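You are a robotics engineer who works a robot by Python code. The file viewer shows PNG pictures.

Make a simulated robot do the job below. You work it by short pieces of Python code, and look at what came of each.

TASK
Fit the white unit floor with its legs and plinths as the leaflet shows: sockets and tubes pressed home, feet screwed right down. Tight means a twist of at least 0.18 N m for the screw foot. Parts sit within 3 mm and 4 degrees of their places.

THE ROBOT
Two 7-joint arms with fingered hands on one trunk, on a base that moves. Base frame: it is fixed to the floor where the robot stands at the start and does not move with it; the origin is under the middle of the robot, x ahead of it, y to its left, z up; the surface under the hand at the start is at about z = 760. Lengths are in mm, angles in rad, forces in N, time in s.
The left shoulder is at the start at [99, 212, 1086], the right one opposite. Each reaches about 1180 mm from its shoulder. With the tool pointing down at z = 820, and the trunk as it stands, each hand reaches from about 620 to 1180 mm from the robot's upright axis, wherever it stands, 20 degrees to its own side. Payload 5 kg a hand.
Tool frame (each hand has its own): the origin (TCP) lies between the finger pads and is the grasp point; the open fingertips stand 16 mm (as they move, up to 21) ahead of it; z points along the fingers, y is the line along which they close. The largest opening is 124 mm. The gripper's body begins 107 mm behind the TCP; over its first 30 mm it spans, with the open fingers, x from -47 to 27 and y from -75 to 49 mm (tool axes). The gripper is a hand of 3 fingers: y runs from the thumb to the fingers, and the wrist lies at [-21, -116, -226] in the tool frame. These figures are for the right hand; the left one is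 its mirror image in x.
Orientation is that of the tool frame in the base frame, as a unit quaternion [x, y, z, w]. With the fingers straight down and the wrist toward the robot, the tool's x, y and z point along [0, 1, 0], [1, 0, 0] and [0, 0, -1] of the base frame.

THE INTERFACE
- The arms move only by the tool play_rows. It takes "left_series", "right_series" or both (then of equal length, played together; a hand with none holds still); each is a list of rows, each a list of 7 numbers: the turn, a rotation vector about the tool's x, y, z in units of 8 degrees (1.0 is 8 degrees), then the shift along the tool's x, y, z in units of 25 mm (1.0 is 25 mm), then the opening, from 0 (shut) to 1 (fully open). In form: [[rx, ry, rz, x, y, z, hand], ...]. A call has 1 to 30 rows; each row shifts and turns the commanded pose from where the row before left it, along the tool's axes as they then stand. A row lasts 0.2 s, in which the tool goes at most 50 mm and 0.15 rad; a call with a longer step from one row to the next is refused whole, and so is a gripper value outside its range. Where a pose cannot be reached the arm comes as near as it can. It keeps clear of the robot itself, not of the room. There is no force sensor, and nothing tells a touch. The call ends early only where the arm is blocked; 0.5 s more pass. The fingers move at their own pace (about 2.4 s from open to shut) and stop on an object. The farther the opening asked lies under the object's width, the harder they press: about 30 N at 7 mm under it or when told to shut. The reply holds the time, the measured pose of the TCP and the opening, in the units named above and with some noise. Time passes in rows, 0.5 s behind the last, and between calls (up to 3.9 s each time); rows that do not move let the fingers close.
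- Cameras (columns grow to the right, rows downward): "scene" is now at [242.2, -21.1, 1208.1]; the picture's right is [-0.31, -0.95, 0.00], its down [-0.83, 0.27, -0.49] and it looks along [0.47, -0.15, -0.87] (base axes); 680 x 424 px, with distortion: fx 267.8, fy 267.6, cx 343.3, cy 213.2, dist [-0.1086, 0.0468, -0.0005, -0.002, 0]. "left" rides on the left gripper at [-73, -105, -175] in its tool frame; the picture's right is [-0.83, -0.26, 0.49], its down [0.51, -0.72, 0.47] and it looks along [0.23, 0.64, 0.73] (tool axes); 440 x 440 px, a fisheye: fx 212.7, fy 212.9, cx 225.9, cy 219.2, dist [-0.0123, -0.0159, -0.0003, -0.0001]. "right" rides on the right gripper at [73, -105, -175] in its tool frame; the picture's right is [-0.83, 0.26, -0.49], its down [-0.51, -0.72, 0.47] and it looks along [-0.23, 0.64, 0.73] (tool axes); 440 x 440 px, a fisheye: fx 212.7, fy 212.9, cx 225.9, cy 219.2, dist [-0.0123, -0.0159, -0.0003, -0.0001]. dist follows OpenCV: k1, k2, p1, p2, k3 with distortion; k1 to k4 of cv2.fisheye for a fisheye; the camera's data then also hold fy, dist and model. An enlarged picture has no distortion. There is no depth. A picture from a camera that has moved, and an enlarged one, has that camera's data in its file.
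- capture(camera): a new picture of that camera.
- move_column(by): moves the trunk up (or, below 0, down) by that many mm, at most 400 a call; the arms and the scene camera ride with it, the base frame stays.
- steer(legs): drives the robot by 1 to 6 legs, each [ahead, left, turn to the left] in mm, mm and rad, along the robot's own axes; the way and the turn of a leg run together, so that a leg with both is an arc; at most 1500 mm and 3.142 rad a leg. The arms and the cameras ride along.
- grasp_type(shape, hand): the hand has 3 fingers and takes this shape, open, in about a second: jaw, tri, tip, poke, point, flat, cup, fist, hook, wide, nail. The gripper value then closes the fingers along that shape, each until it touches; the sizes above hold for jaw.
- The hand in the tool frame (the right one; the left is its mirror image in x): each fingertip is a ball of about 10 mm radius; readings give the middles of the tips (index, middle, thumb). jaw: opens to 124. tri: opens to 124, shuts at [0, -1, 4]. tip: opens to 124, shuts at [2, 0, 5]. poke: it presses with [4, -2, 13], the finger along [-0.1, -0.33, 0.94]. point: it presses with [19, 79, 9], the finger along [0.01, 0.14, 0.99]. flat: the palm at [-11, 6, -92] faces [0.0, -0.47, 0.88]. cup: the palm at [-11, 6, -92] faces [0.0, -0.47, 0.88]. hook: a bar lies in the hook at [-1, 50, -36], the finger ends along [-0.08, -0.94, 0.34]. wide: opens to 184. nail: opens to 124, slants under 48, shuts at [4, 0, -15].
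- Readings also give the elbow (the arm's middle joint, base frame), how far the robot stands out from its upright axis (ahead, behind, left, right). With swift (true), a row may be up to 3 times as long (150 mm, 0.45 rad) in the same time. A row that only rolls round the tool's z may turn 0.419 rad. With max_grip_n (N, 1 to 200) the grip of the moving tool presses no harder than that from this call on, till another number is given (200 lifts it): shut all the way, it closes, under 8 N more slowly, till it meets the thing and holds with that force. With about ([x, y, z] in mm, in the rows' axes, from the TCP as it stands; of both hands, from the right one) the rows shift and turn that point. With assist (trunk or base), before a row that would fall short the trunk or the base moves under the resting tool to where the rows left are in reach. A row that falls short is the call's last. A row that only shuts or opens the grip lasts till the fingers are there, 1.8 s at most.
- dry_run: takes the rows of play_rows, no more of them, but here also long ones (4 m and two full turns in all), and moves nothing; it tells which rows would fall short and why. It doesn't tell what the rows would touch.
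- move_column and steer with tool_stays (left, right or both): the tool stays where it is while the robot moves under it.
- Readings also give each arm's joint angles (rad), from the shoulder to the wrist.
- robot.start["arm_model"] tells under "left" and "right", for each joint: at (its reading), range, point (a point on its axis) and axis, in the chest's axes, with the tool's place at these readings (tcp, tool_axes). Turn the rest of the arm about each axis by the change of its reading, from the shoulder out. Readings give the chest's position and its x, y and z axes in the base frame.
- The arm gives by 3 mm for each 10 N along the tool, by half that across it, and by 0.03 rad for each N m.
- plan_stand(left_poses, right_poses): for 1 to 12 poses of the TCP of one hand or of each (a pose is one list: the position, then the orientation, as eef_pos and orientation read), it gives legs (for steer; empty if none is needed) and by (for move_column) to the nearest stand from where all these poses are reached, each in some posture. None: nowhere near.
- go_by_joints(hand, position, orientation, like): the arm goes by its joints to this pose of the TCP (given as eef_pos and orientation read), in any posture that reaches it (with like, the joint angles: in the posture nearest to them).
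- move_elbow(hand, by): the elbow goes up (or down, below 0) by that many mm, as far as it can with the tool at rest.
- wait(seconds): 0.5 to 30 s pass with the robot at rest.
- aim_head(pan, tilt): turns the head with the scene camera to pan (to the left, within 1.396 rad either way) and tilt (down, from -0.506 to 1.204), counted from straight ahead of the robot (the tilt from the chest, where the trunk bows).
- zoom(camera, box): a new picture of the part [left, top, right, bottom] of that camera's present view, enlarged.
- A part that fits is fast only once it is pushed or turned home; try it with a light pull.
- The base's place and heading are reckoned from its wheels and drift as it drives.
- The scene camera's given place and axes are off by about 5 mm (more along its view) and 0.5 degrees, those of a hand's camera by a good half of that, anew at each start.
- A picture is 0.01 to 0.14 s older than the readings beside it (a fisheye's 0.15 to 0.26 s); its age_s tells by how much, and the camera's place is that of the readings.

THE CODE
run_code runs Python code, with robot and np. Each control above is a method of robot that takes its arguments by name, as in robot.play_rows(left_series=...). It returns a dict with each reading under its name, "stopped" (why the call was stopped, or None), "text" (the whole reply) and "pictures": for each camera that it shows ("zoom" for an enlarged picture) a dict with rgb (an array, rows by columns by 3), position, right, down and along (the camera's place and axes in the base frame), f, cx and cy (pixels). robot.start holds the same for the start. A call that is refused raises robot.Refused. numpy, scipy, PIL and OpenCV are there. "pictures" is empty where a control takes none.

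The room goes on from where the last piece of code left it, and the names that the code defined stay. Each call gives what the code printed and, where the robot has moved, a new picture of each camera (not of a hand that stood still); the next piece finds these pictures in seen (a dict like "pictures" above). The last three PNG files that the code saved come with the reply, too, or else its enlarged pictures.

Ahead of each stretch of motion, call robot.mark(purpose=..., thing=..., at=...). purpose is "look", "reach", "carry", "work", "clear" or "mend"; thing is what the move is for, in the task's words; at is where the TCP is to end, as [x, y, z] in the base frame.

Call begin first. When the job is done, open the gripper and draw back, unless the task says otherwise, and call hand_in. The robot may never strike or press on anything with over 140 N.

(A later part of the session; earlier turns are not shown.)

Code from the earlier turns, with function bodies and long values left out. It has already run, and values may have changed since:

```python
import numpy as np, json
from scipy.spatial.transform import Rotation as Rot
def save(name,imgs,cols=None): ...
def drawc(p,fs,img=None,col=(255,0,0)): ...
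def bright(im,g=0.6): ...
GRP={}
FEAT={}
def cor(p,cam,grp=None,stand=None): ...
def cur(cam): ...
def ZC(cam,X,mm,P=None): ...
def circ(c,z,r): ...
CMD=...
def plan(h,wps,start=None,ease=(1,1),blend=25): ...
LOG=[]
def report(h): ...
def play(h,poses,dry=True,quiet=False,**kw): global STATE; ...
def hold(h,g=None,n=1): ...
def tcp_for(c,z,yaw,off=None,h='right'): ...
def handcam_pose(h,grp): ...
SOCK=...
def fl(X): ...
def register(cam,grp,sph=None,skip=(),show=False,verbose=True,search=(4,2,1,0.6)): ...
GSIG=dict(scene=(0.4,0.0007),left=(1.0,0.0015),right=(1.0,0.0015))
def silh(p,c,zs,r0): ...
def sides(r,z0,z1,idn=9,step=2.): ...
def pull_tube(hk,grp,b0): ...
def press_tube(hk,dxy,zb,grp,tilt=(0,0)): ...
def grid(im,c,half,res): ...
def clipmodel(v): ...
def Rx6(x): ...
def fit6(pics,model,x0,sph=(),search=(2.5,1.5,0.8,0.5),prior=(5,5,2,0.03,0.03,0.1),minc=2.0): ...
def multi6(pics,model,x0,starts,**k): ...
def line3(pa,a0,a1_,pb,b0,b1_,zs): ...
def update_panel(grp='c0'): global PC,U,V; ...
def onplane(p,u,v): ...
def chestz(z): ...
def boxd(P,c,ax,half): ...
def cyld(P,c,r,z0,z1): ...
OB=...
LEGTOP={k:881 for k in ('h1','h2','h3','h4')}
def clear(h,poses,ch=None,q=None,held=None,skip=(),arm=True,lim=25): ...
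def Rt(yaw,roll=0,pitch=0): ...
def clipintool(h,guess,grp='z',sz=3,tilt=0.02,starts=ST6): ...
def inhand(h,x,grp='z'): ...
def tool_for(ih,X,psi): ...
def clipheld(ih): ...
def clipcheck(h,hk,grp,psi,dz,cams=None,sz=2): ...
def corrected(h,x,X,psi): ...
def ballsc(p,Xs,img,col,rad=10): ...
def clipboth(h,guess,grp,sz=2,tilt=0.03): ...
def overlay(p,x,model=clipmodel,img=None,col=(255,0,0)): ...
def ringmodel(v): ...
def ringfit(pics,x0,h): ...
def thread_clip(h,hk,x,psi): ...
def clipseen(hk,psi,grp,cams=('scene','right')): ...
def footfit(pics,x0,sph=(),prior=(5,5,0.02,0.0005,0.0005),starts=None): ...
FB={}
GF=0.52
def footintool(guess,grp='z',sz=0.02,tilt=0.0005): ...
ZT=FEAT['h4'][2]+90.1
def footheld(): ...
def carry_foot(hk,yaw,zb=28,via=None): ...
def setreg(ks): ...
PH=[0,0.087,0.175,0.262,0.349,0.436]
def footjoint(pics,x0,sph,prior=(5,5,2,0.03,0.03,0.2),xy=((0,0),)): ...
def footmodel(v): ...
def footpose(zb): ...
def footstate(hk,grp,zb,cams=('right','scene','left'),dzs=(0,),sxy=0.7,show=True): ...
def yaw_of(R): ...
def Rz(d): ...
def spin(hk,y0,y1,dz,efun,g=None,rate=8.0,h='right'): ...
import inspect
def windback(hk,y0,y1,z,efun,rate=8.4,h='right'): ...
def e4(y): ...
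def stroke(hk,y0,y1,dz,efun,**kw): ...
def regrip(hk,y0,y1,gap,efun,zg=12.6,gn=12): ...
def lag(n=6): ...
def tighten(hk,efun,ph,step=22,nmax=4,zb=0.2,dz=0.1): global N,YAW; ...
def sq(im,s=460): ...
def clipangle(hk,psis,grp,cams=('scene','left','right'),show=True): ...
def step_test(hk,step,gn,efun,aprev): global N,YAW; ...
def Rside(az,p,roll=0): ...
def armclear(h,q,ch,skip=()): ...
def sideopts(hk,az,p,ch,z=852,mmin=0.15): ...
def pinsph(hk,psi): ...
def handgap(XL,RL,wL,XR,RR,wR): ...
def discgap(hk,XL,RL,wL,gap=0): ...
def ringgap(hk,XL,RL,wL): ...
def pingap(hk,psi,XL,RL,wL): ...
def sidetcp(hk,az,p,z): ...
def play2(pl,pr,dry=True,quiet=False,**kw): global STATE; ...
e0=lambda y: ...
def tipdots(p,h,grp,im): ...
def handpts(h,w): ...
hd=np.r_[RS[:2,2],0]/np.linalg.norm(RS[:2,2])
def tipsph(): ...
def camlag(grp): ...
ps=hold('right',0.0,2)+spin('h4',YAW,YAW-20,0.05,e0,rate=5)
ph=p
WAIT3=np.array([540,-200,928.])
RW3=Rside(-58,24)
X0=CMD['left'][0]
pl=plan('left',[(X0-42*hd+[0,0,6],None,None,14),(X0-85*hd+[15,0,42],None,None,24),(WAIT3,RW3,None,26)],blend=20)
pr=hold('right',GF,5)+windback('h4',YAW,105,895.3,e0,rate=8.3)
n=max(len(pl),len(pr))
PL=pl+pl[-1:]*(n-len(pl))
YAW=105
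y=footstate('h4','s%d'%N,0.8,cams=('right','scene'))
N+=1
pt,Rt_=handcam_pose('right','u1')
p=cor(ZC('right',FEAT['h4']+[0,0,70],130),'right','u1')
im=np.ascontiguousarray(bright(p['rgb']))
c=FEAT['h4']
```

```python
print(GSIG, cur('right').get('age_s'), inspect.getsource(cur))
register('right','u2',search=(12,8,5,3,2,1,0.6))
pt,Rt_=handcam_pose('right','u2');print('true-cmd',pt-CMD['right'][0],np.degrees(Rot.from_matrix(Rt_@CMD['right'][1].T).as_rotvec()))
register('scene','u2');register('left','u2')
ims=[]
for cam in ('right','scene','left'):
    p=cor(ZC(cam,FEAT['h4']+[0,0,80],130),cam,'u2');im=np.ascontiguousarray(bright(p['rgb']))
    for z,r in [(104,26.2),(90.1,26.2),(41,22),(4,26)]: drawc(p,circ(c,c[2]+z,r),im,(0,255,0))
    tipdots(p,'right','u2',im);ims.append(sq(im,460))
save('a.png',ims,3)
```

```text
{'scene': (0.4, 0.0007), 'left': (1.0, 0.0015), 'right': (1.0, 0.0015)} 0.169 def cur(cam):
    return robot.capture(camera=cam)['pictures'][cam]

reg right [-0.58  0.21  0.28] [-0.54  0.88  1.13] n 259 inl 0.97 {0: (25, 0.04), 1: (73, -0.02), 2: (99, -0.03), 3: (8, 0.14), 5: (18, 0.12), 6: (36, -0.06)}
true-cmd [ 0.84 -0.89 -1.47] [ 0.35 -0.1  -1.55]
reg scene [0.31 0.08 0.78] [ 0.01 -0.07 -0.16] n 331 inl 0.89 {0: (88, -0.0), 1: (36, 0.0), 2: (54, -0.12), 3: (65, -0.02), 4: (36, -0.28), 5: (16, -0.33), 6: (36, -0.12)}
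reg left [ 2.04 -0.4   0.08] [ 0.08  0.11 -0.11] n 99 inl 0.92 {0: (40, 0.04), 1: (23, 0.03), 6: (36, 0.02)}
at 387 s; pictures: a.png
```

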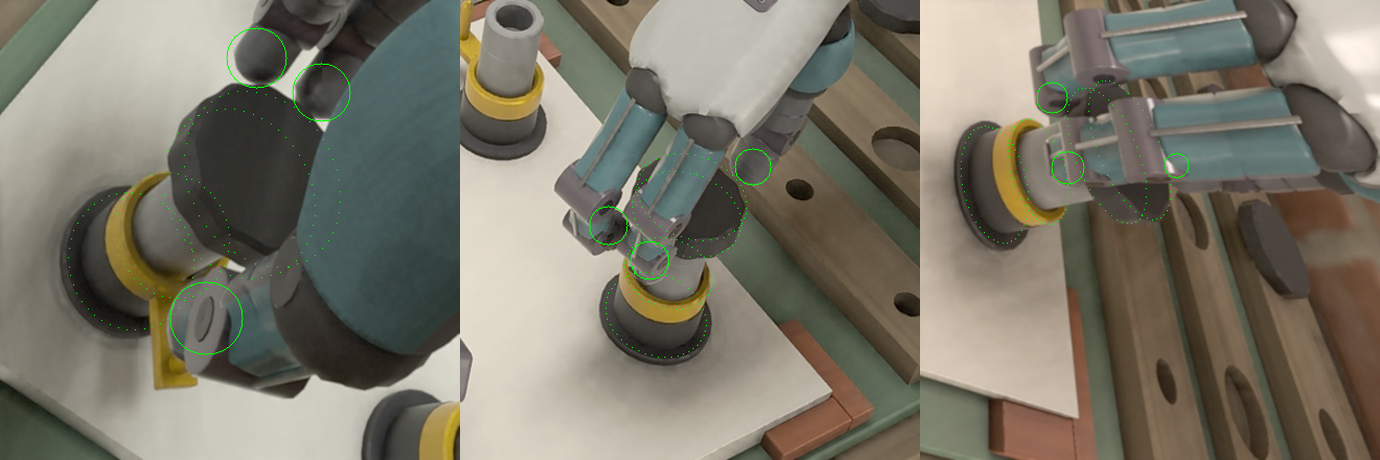

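```python
robot.mark(purpose='work',thing='leg (turned on till its clip points outward)',at=fl(tcp_for(FEAT['h4'],895.3,-20)))
play('right',hold('right',0.0,4),dry=False,max_grip_n=8)
y=footstate('h4','s%d'%N,0.8,cams=('right','scene'))
a3=clipangle('h4',np.arange(-70,-25,4.),'s%d'%N,cams=('scene','right','left'));N+=1
ps=spin('h4',105,5,0,e0,rate=7)
play('right',ps+ps[-1:]*2);YAW=5
y=footstate('h4','s%d'%N,0.8,cams=('right','scene'))
a4=clipangle('h4',a3-100+np.arange(-8,24,4.),'s%d'%N,cams=('scene','right','left'));N+=1
```

```text
right t 389.0 tcp [ 496.  -365.9  893.6] meas-cmd [-0.32  1.06 -1.7 ] rot [-0.11 -0.01 -0.3 ] w 43.2 tips [[9.0, 30.2, 4.7], [-15.8, 30.2, 4.5], [1.5, -35.4, 4.5]]
   q [1.484, 1.29, -1.813, 1.658, 2.173, -1.115, -1.754] elbow [170.3, -593.8, 1321.6] chest [-7.5, 66.9, 1375.4] stopped None
foot off [-0.71 -0.64] gap 2.73 tilt [ 0.62 -0.72] phase 27.4 178 [96, 102]
   in tool [-2.44 -2.01  9.48] phase in tool 17.4 tool-cmd [-0.47  0.59 -2.34] [-0.05 -0.08 -0.15]
h4 clip off [ 0.58 -0.43 29.34] psi -56.06 224 [97, 93, 96]
right t 393.3 tcp [ 500.8 -363.   893.6] meas-cmd [ 0.72  0.98 -1.7 ] rot [-0.16 -0.01 -0.06] w 43.5 tips [[9.0, 30.2, 4.7], [-15.8, 30.2, 4.5], [1.5, -34.5, 2.8]]
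   q [1.435, 1.494, -1.887, 2.112, 0.565, -0.632, 1.07] elbow [77.3, -618.9, 1335.3] chest [-8.3, 66.8, 1375.8] stopped None
foot off [0.9  0.94] gap 1.35 tilt [-0.69 -0.36] phase 18.7 206 [90, 131]
   in tool [-2.1  -0.96 11.52] phase in tool 16.5 tool-cmd [ 1.02  0.07 -1.68] [-0.07 -0.03  0.17]
h4 clip off [-0.16 -0.55 28.96] psi -150.12 321 [160, 131, 127]
at 393 s; pictures: scene, right, a.png, b.png
```

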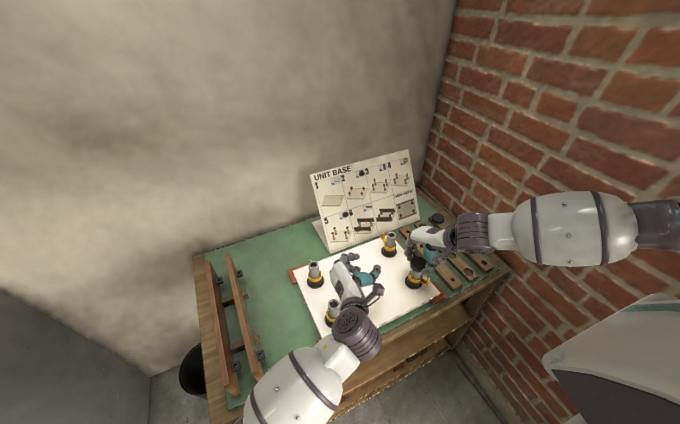

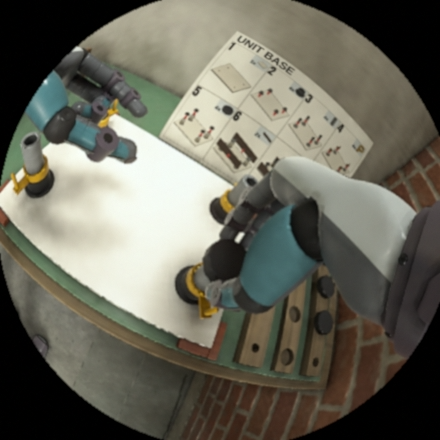

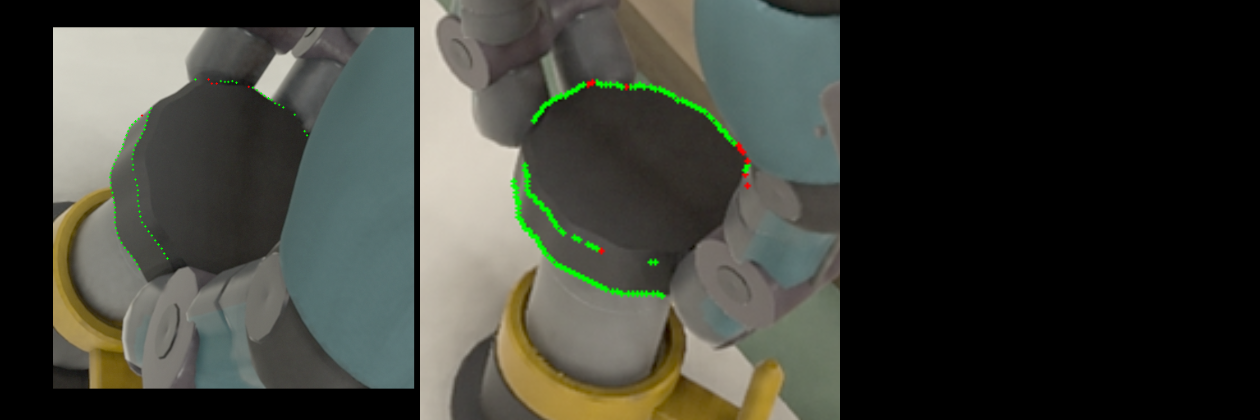

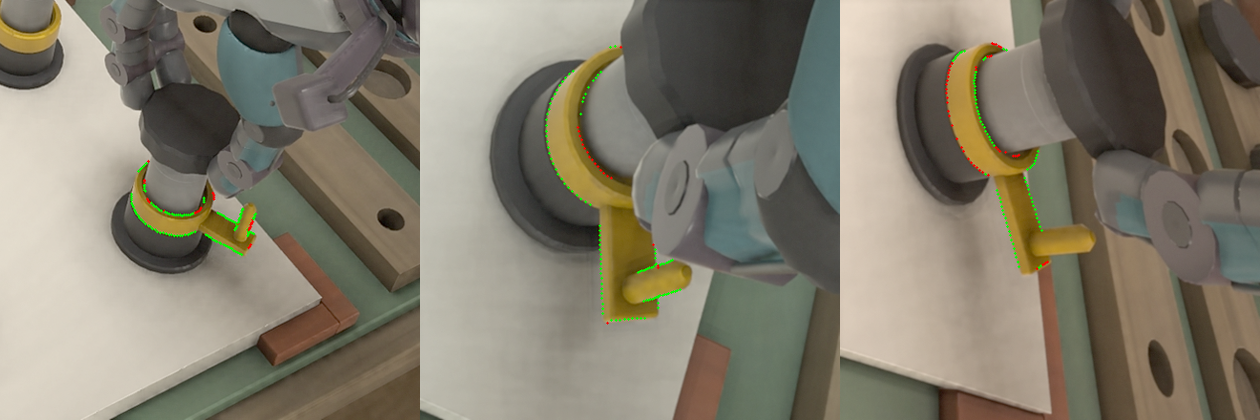

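```python
ps=spin('h4',5,-20,1.5,e0,rate=5)
play('right',ps+ps[-1:]*2);YAW=-20
y=footstate('h4','s%d'%N,0.8,cams=('right','scene','left'))
a5=clipangle('h4',-175+np.arange(-6,8,3.),'s%d'%N,cams=('scene','right','left'));N+=1
for h,p,r in LOG:
    pass
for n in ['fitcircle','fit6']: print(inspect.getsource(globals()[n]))
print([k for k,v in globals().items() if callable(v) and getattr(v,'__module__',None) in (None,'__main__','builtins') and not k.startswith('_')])
```

```text
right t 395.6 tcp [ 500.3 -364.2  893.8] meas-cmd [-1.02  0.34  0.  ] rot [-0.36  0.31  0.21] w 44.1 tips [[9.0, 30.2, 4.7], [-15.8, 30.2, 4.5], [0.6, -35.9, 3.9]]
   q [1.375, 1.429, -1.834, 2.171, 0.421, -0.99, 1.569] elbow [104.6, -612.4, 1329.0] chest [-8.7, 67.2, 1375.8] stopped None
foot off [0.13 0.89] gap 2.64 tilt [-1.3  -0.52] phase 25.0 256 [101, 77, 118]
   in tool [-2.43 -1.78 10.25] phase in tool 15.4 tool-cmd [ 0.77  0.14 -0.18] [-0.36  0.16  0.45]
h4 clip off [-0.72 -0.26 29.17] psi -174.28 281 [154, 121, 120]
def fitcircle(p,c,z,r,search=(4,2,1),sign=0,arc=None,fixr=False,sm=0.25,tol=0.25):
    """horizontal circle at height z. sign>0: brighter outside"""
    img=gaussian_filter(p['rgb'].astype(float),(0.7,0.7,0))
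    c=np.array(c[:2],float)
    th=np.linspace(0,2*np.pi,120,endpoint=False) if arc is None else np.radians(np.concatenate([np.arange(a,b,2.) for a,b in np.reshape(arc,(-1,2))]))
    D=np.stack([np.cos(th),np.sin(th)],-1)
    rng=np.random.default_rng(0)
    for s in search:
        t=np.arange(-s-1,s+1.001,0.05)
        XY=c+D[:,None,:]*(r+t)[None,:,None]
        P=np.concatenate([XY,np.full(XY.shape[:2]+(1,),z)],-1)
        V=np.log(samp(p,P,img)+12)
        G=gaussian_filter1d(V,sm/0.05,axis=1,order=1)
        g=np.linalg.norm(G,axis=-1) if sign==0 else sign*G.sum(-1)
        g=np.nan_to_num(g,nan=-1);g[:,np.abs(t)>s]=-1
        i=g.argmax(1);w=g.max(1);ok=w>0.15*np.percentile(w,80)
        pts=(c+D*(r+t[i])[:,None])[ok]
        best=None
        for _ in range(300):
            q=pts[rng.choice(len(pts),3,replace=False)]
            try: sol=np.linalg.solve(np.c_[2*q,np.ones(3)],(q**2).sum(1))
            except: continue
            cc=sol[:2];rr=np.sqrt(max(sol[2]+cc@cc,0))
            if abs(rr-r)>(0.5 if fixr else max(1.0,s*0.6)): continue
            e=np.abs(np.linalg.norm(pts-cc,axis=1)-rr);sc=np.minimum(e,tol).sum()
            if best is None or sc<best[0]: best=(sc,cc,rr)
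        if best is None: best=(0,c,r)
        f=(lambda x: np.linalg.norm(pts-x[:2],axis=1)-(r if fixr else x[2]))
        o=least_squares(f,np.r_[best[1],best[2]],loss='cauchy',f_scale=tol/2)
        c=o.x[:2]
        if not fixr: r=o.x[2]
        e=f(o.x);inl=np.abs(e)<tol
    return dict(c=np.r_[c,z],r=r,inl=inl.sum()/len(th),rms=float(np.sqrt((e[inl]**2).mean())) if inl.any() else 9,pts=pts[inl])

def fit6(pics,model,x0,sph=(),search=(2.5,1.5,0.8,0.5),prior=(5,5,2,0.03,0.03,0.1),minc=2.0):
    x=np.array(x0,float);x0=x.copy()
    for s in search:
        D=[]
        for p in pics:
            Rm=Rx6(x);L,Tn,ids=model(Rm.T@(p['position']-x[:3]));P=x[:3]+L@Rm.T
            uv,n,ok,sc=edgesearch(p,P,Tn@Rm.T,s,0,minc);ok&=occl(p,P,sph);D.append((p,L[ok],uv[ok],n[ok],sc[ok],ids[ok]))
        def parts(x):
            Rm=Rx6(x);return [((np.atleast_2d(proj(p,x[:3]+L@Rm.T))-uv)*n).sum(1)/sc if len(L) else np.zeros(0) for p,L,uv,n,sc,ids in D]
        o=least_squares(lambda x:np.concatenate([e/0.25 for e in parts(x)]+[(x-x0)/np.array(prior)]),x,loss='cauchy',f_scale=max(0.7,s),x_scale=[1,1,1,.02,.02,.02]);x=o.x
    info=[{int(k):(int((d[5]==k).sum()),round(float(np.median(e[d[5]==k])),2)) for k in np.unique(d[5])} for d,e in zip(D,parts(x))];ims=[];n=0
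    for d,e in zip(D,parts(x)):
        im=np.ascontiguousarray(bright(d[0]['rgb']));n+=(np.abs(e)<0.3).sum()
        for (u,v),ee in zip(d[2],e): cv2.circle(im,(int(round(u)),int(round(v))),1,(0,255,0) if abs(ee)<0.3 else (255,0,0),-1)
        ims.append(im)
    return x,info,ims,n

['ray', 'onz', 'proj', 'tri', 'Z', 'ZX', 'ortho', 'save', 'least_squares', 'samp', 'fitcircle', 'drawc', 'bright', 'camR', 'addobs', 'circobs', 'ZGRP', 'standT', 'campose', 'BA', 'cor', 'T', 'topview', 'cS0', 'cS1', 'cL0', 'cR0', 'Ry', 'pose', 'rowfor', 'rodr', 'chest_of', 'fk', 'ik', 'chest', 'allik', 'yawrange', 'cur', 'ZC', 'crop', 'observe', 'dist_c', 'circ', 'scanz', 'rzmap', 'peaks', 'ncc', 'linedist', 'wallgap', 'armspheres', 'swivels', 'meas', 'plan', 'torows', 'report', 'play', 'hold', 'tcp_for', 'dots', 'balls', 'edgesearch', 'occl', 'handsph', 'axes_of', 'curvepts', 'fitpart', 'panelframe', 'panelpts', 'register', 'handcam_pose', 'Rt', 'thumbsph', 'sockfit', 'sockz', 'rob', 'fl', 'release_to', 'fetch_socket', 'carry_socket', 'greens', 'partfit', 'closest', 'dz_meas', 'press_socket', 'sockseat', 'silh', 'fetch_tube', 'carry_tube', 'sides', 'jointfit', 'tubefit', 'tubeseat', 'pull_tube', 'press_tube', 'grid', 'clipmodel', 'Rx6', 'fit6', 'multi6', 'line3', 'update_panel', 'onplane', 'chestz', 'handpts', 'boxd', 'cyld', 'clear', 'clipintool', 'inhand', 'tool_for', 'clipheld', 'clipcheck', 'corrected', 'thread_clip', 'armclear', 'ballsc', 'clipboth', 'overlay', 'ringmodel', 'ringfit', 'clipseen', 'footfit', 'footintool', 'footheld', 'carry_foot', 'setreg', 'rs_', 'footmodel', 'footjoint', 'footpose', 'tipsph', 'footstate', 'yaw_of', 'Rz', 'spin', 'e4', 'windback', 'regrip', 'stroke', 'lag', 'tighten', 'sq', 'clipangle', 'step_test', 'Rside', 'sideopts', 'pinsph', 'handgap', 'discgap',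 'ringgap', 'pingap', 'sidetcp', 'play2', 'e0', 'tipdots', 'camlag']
at 396 s; pictures: scene, right, a.png, b.png
```

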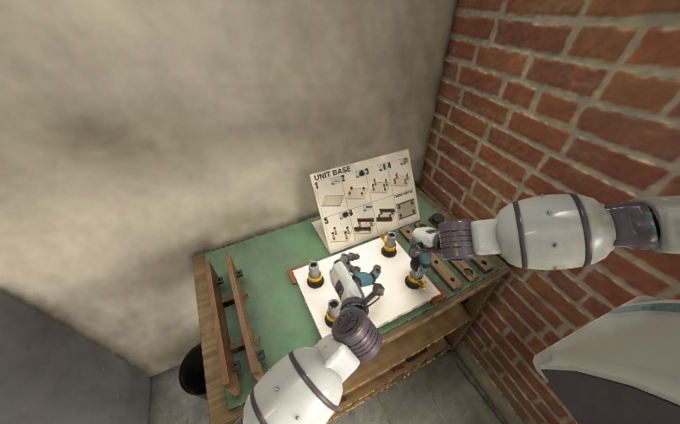

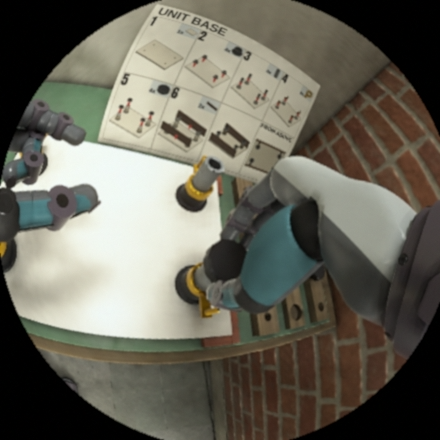

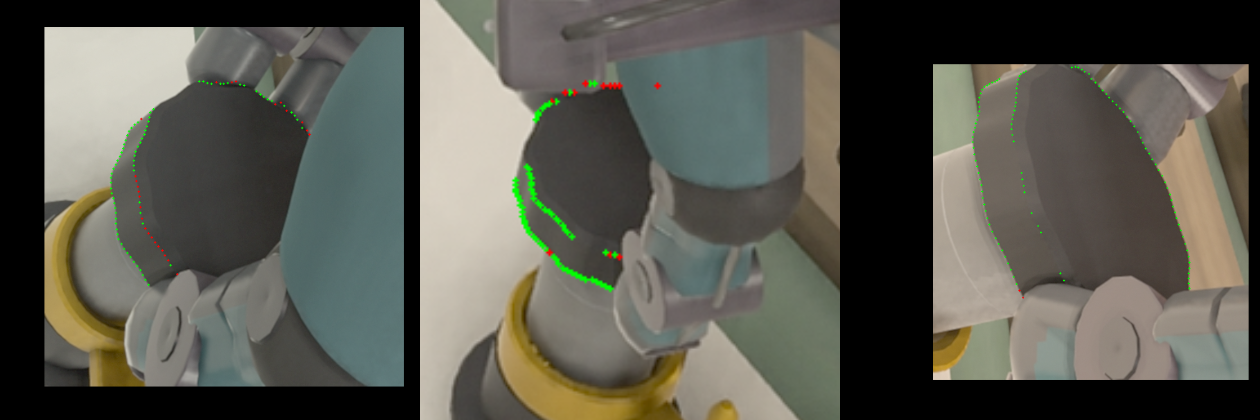

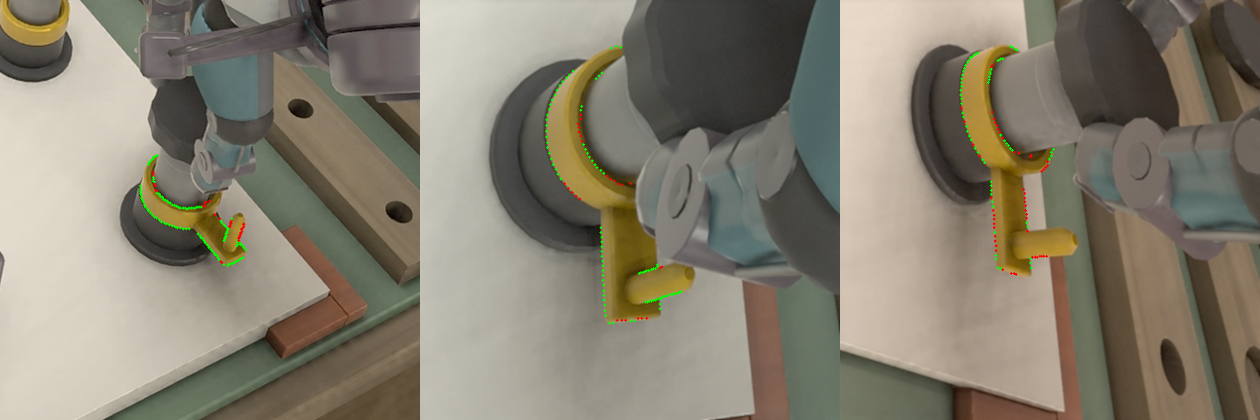

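```python
ims=[]
for cam in ('scene','right','left'):
    register(cam,'v1')
    p=cor(ZC(cam,FEAT['h4']+[0,0,15],75),cam,'v1');im=np.ascontiguousarray(bright(p['rgb']));ims.append(sq(im,460))
for cam in ('scene','right','left'):
    p=cor(ZC(cam,FEAT['h3']+[0,0,15],75),cam,'v1');im=np.ascontiguousarray(bright(p['rgb']));ims.append(sq(im,460))
save('a.png',ims,3)
```

```text
reg scene [0.36 0.04 0.9 ] [ 0.   -0.08 -0.16] n 331 inl 0.91 {0: (86, -0.01), 1: (38, 0.03), 2: (54, -0.11), 3: (65, -0.03), 4: (36, -0.2), 5: (17, -0.35), 6: (35, -0.13)}
reg right [-0.68  0.27  2.02] [ 0.13 -0.08 -0.13] n 167 inl 0.98 {0: (55, 0.03), 1: (26, -0.04), 2: (50, 0.01), 6: (36, -0.09)}
reg left [0.91 0.48 0.05] [ 0.02  0.05 -0.14] n 114 inl 0.93 {0: (41, -0.01), 1: (37, 0.03), 6: (36, 0.03)}
at 396 s; pictures: a.png
```

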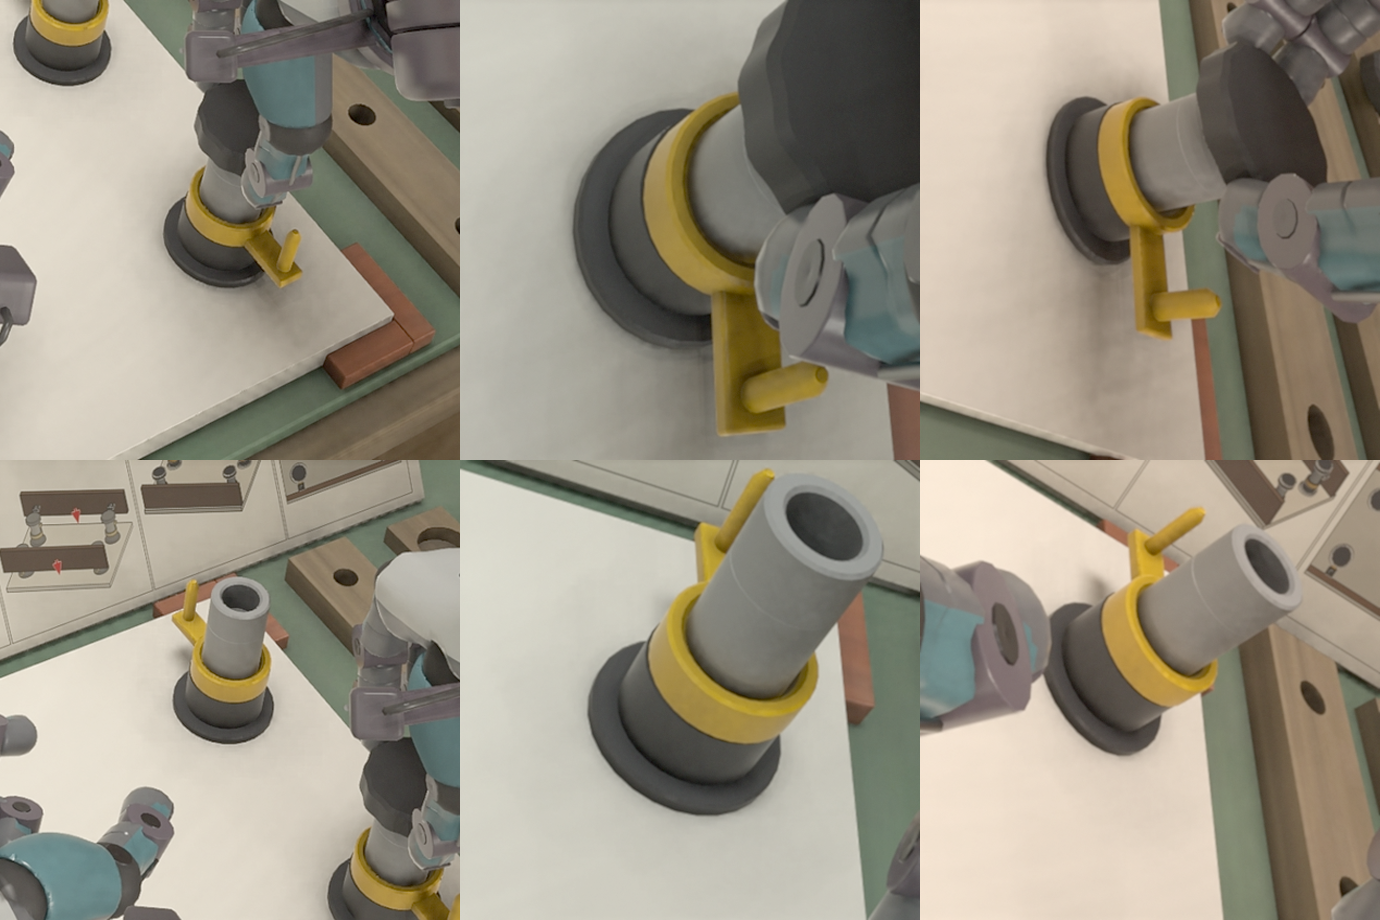

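```python
print(SOCK)
def flangemodel(v):
    az=np.arctan2(v[1],v[0]);th=az+np.radians(np.arange(-75,75,3.))
    return np.stack([RF*np.cos(th),RF*np.sin(th),np.full(len(th),ZF)],-1),np.stack([np.sin(th),-np.cos(th),0*th],-1),np.zeros(len(th),int)
RF,ZF=SOCK[0][0] if False else 27.0,0.5
def flange(hk,grp,cams=('scene','right','left'),reg=True):
    c=FEAT[hk];out=[]
    for cam in cams:
        if reg:
            try: register(cam,grp,verbose=False)
            except Exception: continue
        p=cor(ZC(cam,c+[0,0,8],70),cam,grp)
        x,info,ims,n=multi6([p],flangemodel,np.r_[c,0,0,0],[(0,0,d,0,0,0) for d in (0,2,4)],prior=(0.05,0.05,10,0.0005,0.0005,0.001),minc=6,search=(2,1,0.6))
        out.append((cam,round(x[2]-c[2],2),n))
    print(hk,'flange z',out);return out
for RF in (27.0,):
    for hk in ('h4','h3','h1'): flange(hk,'v1',cams=('scene','right','left') if hk!='h1' else ('scene',),reg=False)
```

```text
[(29.1, 0.5, 'near', 1, 3), (28.75, 4.5, (95, 265), 1, 3), (21.9, 27.3, 'far', 0, 2), (16.12, 26.7, 'all', 1, 0.7), (22.2, 5, (-70, 70), 0, 0.7)]
h4 flange z [('scene', np.float64(-1.64), np.int64(28)), ('right', np.float64(-4.46), np.int64(26)), ('left', np.float64(-1.85), np.int64(26))]
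h3 flange z [('scene', np.float64(-2.68), np.int64(30)), ('right', np.float64(-2.89), np.int64(26)), ('left', np.float64(-2.18), np.int64(21))]
h1 flange z [('scene', np.float64(-3.27), np.int64(29))]
at 396 s; pictures: 2457_zoom.png, 2459_zoom.png, 2461_zoom.png
```

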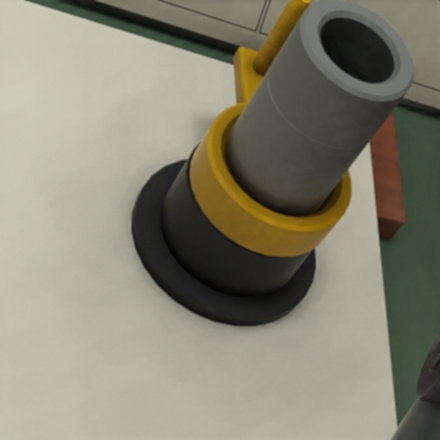

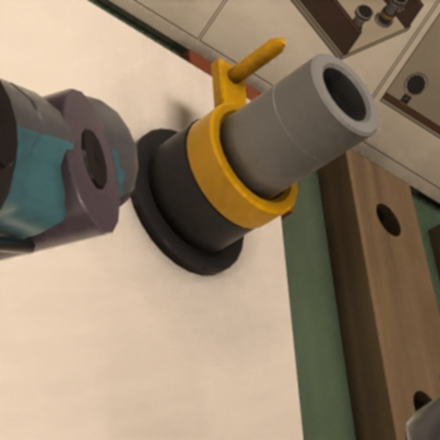

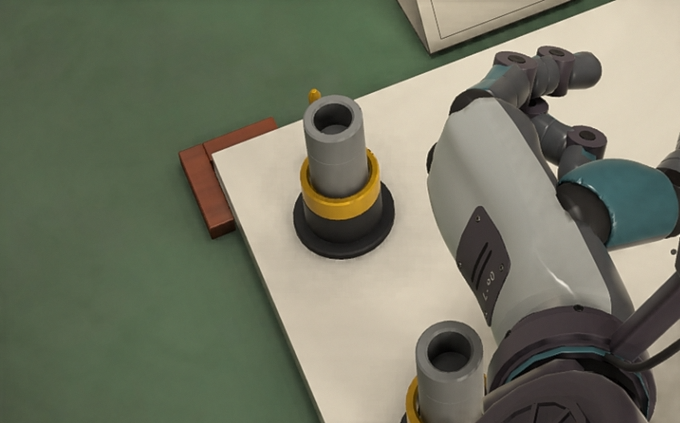

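```python
RF=29.1
for hk in ('h4','h3','h1'): flange(hk,'v1',cams=('scene','right','left') if hk!='h1' else ('scene',),reg=False)
save('a.png',[np.zeros((20,20,3),np.uint8)],1)
```

```text
h4 flange z [('scene', np.float64(1.62), np.int64(44)), ('right', np.float64(1.68), np.int64(45)), ('left', np.float64(0.99), np.int64(48))]
h3 flange z [('scene', np.float64(0.12), np.int64(46)), ('right', np.float64(0.09), np.int64(46)), ('left', np.float64(-0.22), np.int64(33))]
h1 flange z [('scene', np.float64(0.34), np.int64(49))]
at 396 s; pictures: a.png
```

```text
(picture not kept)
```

```python
Z0=CMD['right'][0][2]
ps=hold('right',0.0,3)+spin('h4',-20,-21,9,e0,rate=0.34)
robot.mark(purpose='mend',thing='socket (pressed home again through its foot)',at=fl(ps[-1][0]))
play('right',ps+ps[-1:]*2,max_grip_n=200);YAW=-21
o=flange('h4','v2');y=footstate('h4','v2',1.0)
```

```text
right t 397.4 tcp [ 500.4 -363.1  891.9] meas-cmd [-0.96  1.47  7.1 ] rot [-0.22  0.12 -0.03] w 40.5 tips [[8.0, 28.6, 5.0], [-15.6, 29.7, 3.0], [0.8, -35.2, 2.9]]
   q [1.367, 1.421, -1.829, 2.166, 0.417, -1.0, 1.593] elbow [105.2, -612.9, 1329.4] chest [-10.4, 67.9, 1375.7] stopped None
h4 flange z [('scene', np.float64(0.4), np.int64(45)), ('right', np.float64(0.75), np.int64(43)), ('left', np.float64(0.15), np.int64(48))]
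foot off [0.42 1.2 ] gap 1.47 tilt [-1.46 -0.42] phase 22.8 263 [93, 81, 117]
   in tool [-2.49 -1.82  9.08] phase in tool 16.4 tool-cmd [1.1  0.45 6.5 ] [-0.2   0.07  0.22]
at 397 s; pictures: scene, right, a.png
```

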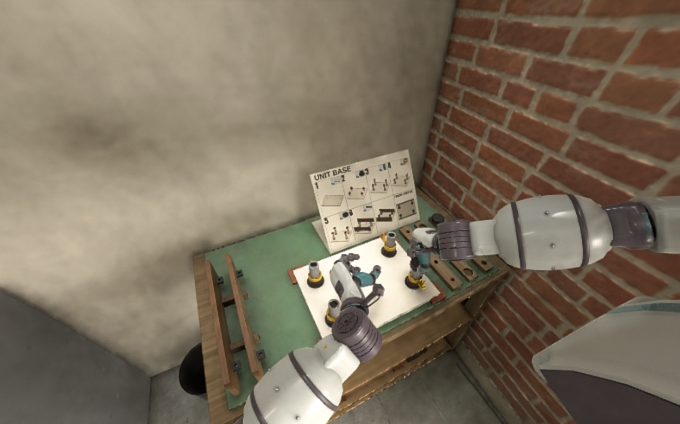

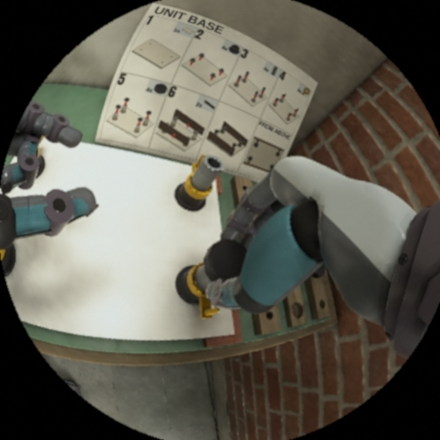

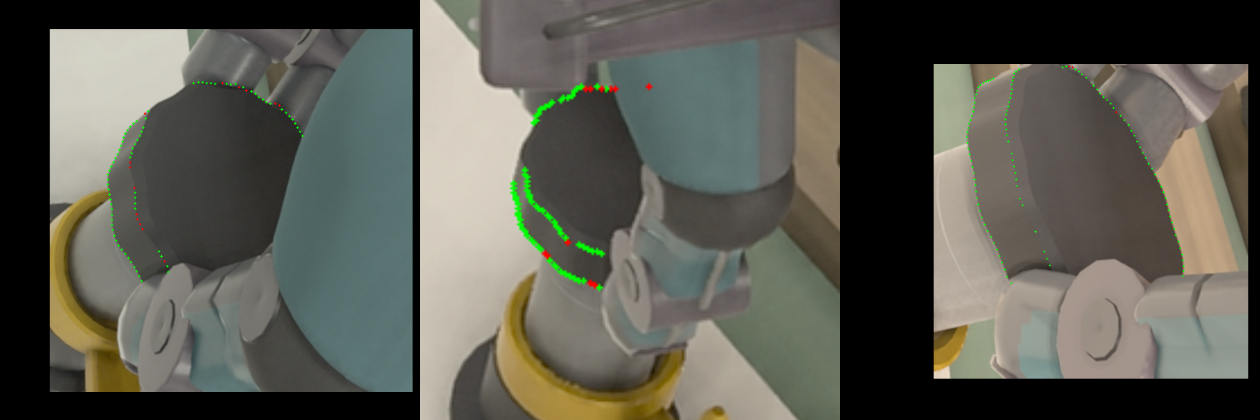

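```python
ps=plan('right',[(CMD['right'][0]-[0,0,7],None,None,3)])
play('right',ps+ps[-1:]*2)
o=flange('h4','v3');y=footstate('h4','v3',1.0)
```

```text
right t 398.7 tcp [ 501.4 -362.8  892.3] meas-cmd [ 0.04  1.77 14.5 ] rot [-0.16  0.03 -0.1 ] w 41.0 tips [[8.0, 28.6, 5.0], [-15.6, 29.7, 3.0], [-0.2, -34.5, 2.8]]
   q [1.361, 1.419, -1.827, 2.162, 0.41, -1.0, 1.599] elbow [106.3, -613.0, 1328.4] chest [-11.2, 67.6, 1374.6] stopped None
h4 flange z [('scene', np.float64(0.27), np.int64(44)), ('right', np.float64(0.79), np.int64(44)), ('left', np.float64(-0.53), np.int64(35))]
foot off [0.33 0.75] gap 0.97 tilt [-1.25 -0.14] phase 22.6 266 [100, 80, 113]
   in tool [-2.86 -1.72  8.63] phase in tool 16.5 tool-cmd [ 1.01  0.36 12.55] [-0.27 -0.17  0.12]
at 399 s; pictures: scene, a.png
```

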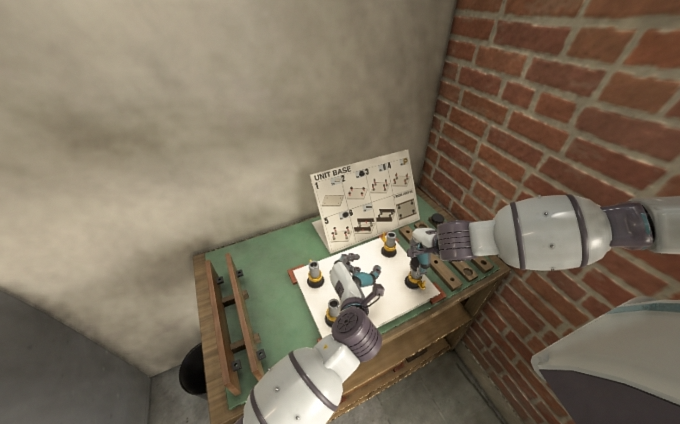

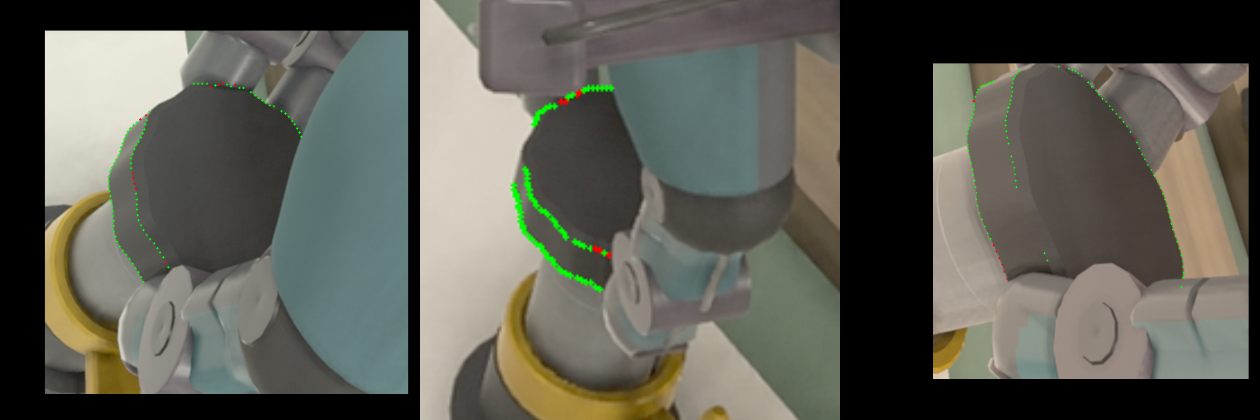

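```python
ps=plan('right',[(np.r_[CMD['right'][0][:2],894.6],None,None,5)])
robot.mark(purpose='work',thing='socket (light pull to check it)',at=fl(ps[-1][0]))
play('right',ps+ps[-1:]*2)
o=flange('h4','v4');y=footstate('h4','v4',1.0);a5=clipangle('h4',-175+np.arange(-6,8,3.),'v4',cams=('scene','right','left'))
print(FB)
OB.pop('f4',None)
def fetch_plan(k,yaw0):
    X0=CMD['right'][0];t=tcp_for(FB[k],808.5,2);hv=t+[0,0,26]
    mid=np.r_[0.45*X0[:2]+0.55*t[:2],932];mid[1]=max(mid[1],-530)
    return plan('right',[(X0+[0,0,30],None,GF,12),(mid,min(yaw0,2) if yaw0<2 else 4,None,36),(hv+[0,10,30],2,None,30),(hv,2,None,14)],blend=22),t
ps,t=fetch_plan('f3',YAW);print(len(ps));q=clear('right',ps,lim=35)
```

```text
right t 400.3 tcp [ 501.6 -363.9  893. ] meas-cmd [ 0.24  0.67 -1.6 ] rot [-0.22  0.12  0.13] w 39.7 tips [[8.0, 28.6, 5.0], [-15.6, 30.1, 5.4], [1.4, -34.6, 4.3]]
   q [1.361, 1.428, -1.819, 2.173, 0.417, -1.004, 1.59] elbow [105.8, -613.7, 1328.9] chest [-8.9, 65.6, 1374.6] stopped None
h4 flange z [('scene', np.float64(0.51), np.int64(46)), ('right', np.float64(0.84), np.int64(43)), ('left', np.float64(0.22), np.int64(47))]
foot off [0.06 0.17] gap 1.28 tilt [-0.77 -0.38] phase 22.5 264 [94, 77, 114]
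   in tool [-2.42 -1.65 10.36] phase in tool 16.6 tool-cmd [ 0.56 -0.6  -2.22] [-0.21  0.07  0.16]
h4 clip off [-0.99 -0.24 28.3 ] psi -177.03 335 [151, 128, 138]
{'f1': array([ 719.76, -629.88,  794.  ]), 'f2': array([ 635.37, -636.74,  794.  ]), 'f3': array([ 550.85, -643.41,  794.  ]), 'f4': array([ 466.46, -650.15,  794.  ])}
15
clear {'brick': (20.5, 14, 'arm', 41), 'h4': (4.5, 0, 'hand', 16), 'f2': (16.6, 14, 'hand', 0), 'f3': (16.9, 14, 'hand', 16)} margin 0.31 ikerr 0.0 q end [ 1.22  1.46 -1.71  1.44  1.76 -0.28 -0.2 ] elbow [  84.69 -617.89 1324.78]
at 400 s; pictures: scene, left, a.png, b.png
```

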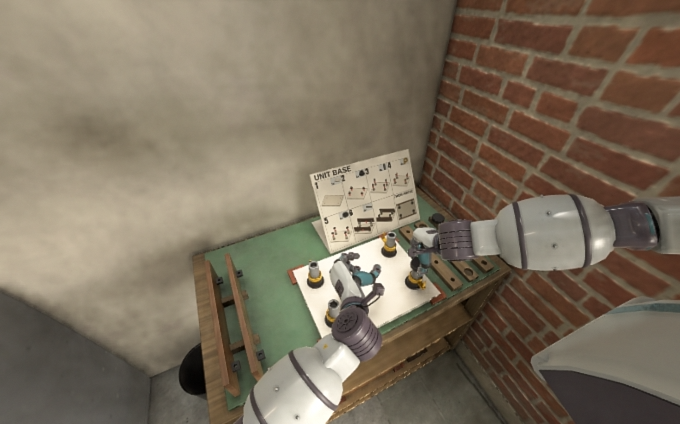

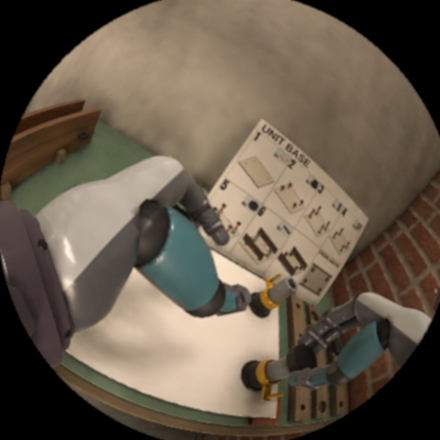

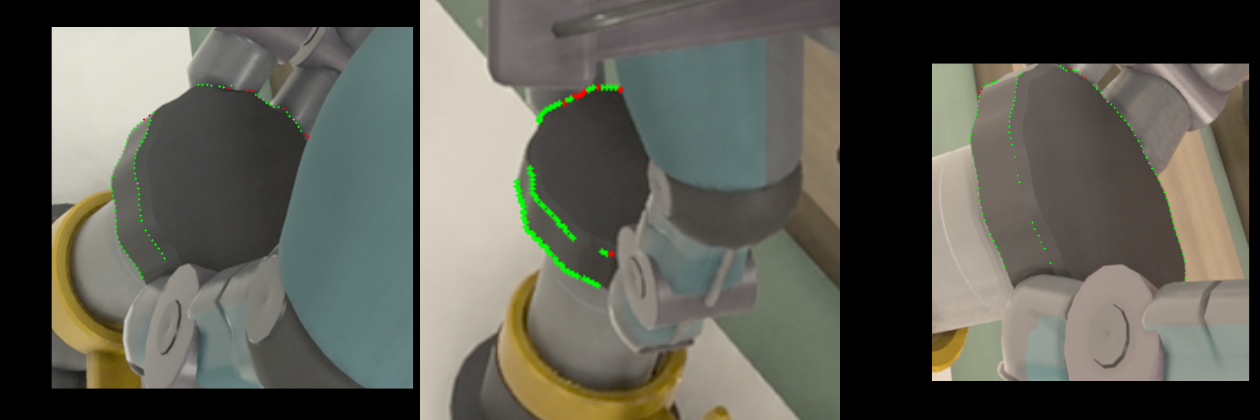

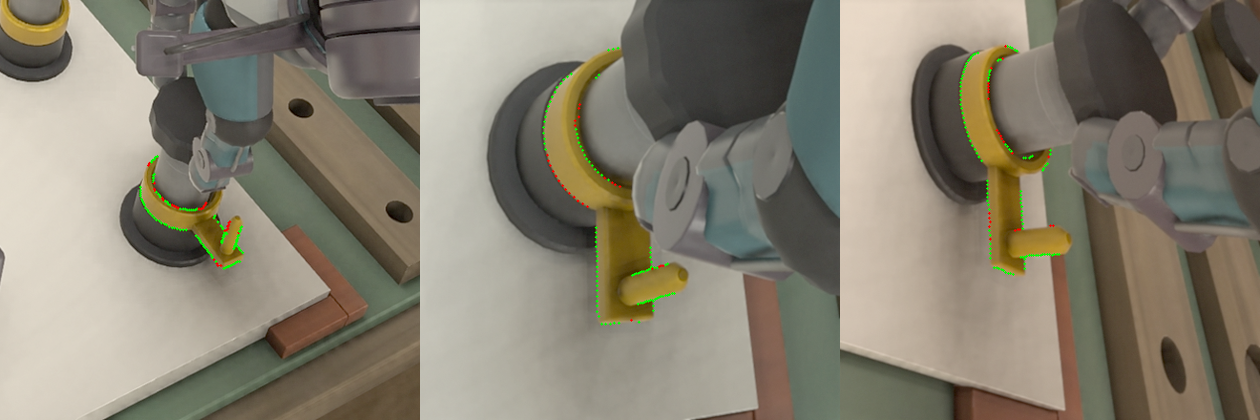

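```python
robot.mark(purpose='clear',thing='screw foot',at=fl(CMD['right'][0]+[0,0,30]))
play('right',hold('right',GF,1),dry=False,quiet=True)
robot.mark(purpose='reach',thing='screw foot',at=fl(t))
play('right',ps+ps[-1:]*2);YAW=2
def rackfoot(k,grp):
    setreg([h for h in ('h1','h2','h3','h4') if LEGTOP[h]<885]);GRP['right',grp]=np.zeros(6)
    try: register('scene',grp,verbose=False)
    except Exception: GRP['scene',grp]=np.zeros(6)
    p=cor(ZC('right',FB[k]+[0,0,7],90),'right',grp)
    y,info,ims,n=multi6([p],footmodel,np.r_[FB[k],0,0,0],[(a,b,0,0,0,ph) for ph in PH for a,b in ((0,0),(2,0),(-2,0),(0,2),(0,-2))],prior=(4,4,0.3,0.003,0.003,0.2),search=(2,1.2,0.7,0.5),minc=0.8,sph=tipsph())
    pt,Rt_=handcam_pose('right',grp);it=Rt_.T@(y[:3]-pt)
    print('foot',y[:3]-FB[k],n,'in tool',it,'tool-cmd',pt-CMD['right'][0]);save('a.png',[sq(ims[0],500)],1);return it
it=rackfoot('f3','w1')
```

```text
right t 405.3 tcp [ 551.6 -639.5  834.6] meas-cmd [-0.04  0.88  0.1 ] rot [ 0.09 -0.24 -0.22] w 64.2 tips [[8.2, 41.8, 4.8], [-16.1, 41.9, 4.8], [-0.3, -43.0, 3.8]]
   q [1.386, 1.459, -1.901, 1.438, 1.78, -0.258, -0.197] elbow [91.8, -618.1, 1331.0] chest [-7.7, 66.3, 1374.7] stopped None
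foot [ 0.83 -0.63  0.5 ] 110 in tool [-3.55 -0.91 40.75] tool-cmd [ 0.68 -0.07  0.75]
at 405 s; pictures: scene, right, a.png
```

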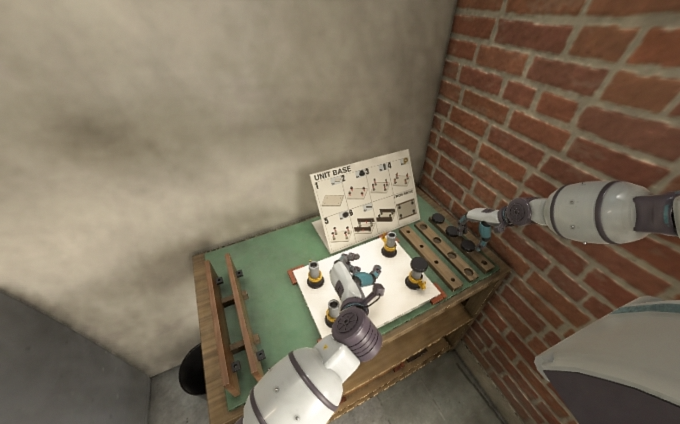

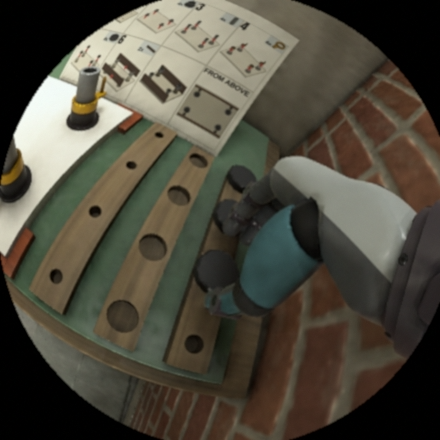

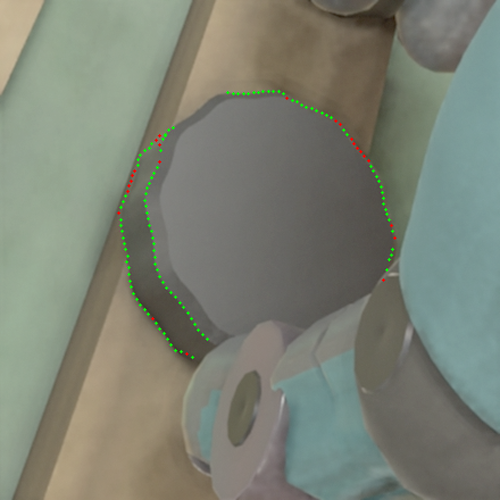

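```python
def take_foot(k,it):
    R=CMD['right'][1];X=CMD['right'][0]+R@(it-[-3,-0.9,14.6])
    ps=plan('right',[(X,None,None,9)]);robot.mark(purpose='reach',thing='screw foot',at=fl(X))
    play('right',ps,quiet=True);play('right',hold('right',0.0,5),dry=False);OB.pop(k,None)
def carry_plan(hk,yaw,zb=28):
    g=CMD['right'][0].copy();t=tcp_for(FEAT[hk],ZT+15+zb,yaw);mid=np.r_[0.55*g[:2]+0.45*t[:2],945];mid[1]=max(mid[1],-520)
    ps=plan('right',[(g+[0,0,26],None,None,9),(g+[0,25,85],5,None,26),(mid,45,None,36),(np.r_[t[:2],945]+0.25*(mid-np.r_[t[:2],945]),(45+yaw)/2,None,36),(t+[0,0,12],yaw,None,30),(t,yaw,None,8)],blend=22)
    return ps,t
def lrgap(pr,pl=None):
    pl=pl or [CMD['left']];pl=list(pl)+[pl[-1]]*(len(pr)-len(pl));pr=list(pr)+[pr[-1]]*(len(pl)-len(pr))
    return [round(handgap(a[0],a[1],max(a[2]*124,26),b[0],b[1],max(b[2]*124,42))[0]) for a,b in zip(pl,pr)]
take_foot('f3',it)
ps,t=carry_plan('h3',185);print(len(ps));clear('right',ps,held=footheld(),lim=35);print(lrgap(ps))
```

```text
right t 408.2 tcp [ 550.8 -641.7  808.4] meas-cmd [-0.84 -0.77  0.05] rot [ 0.   -0.16 -0.22] w 41.5 tips [[7.7, 30.1, 5.2], [-14.7, 30.1, 5.0], [-0.5, -34.6, 2.8]]
   q [1.325, 1.426, -1.887, 1.395, 1.876, -0.215, -0.286] elbow [101.3, -611.8, 1320.0] chest [-7.6, 66.2, 1374.7] stopped None
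33
clear {'brick': (21.1, 2, 'arm', 43), 'table': (4.2, 0, 'held', 37), 'h3': (6.8, 32, 'held', 37), 'f2': (14.2, 0, 'hand', 1)} margin 0.13 ikerr 0.0 q end [ 1.52  0.79 -1.71  1.19  1.74 -1.86 -2.82] elbow [ 364.24 -461.58 1291.52]
[324, 325, 327, 328, 329, 328, 332, 319, 299, 281, 263, 248, 235, 221, 209, 197, 186, 176, 166, 158, 150, 147, 145, 141, 138, 135, 134, 133, 134, 135, 137, 132, 132]
at 408 s; pictures: scene, right
```

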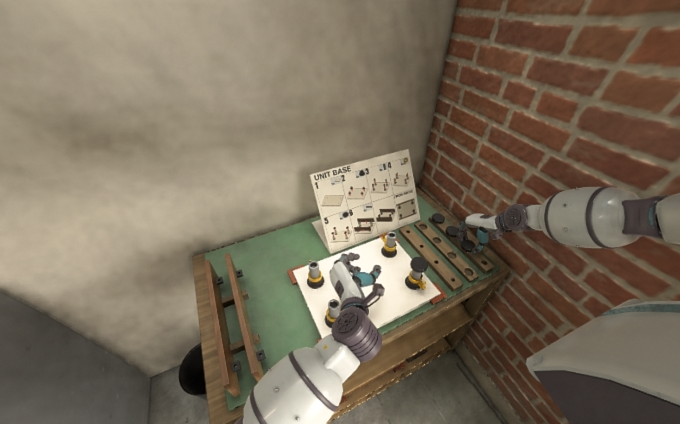

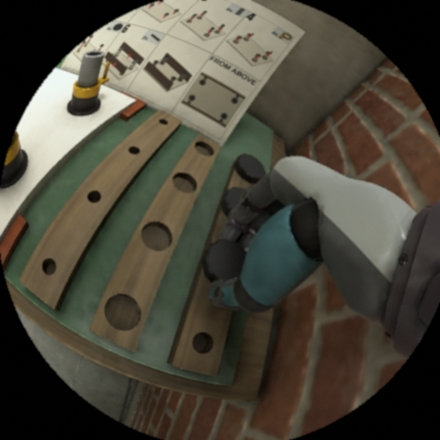

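```python
ps,t=carry_plan('h3',150);print(len(ps));clear('right',ps,held=footheld(),lim=35)
robot.mark(purpose='carry',thing='screw foot',at=fl(t-[0,0,14]))
play('right',ps+ps[-1:]*2);YAW=150
```

```text
29
clear {'brick': (21.1, 2, 'arm', 43), 'table': (4.1, 0, 'held', 37), 'h3': (6.8, 28, 'held', 37), 'f2': (14.1, 0, 'hand', 1)} margin 0.24 ikerr 0.0 q end [ 1.43  0.85 -1.56  1.12  1.94 -1.75 -2.36] elbow [ 340.47 -481.19 1272.6 ]
right t 414.7 tcp [ 646.7 -358.2  922.7] meas-cmd [-0.07 -0.47 -1.05] rot [-0.31  0.08  0.  ] w 40.9 tips [[8.5, 30.8, 4.8], [-14.7, 30.1, 5.0], [1.5, -34.2, 2.7]]
   q [1.522, 0.843, -1.74, 1.117, 2.039, -1.693, -2.386] elbow [347.2, -475.6, 1296.9] chest [-10.1, 66.0, 1374.6] stopped None
at 415 s; pictures: scene, right
```

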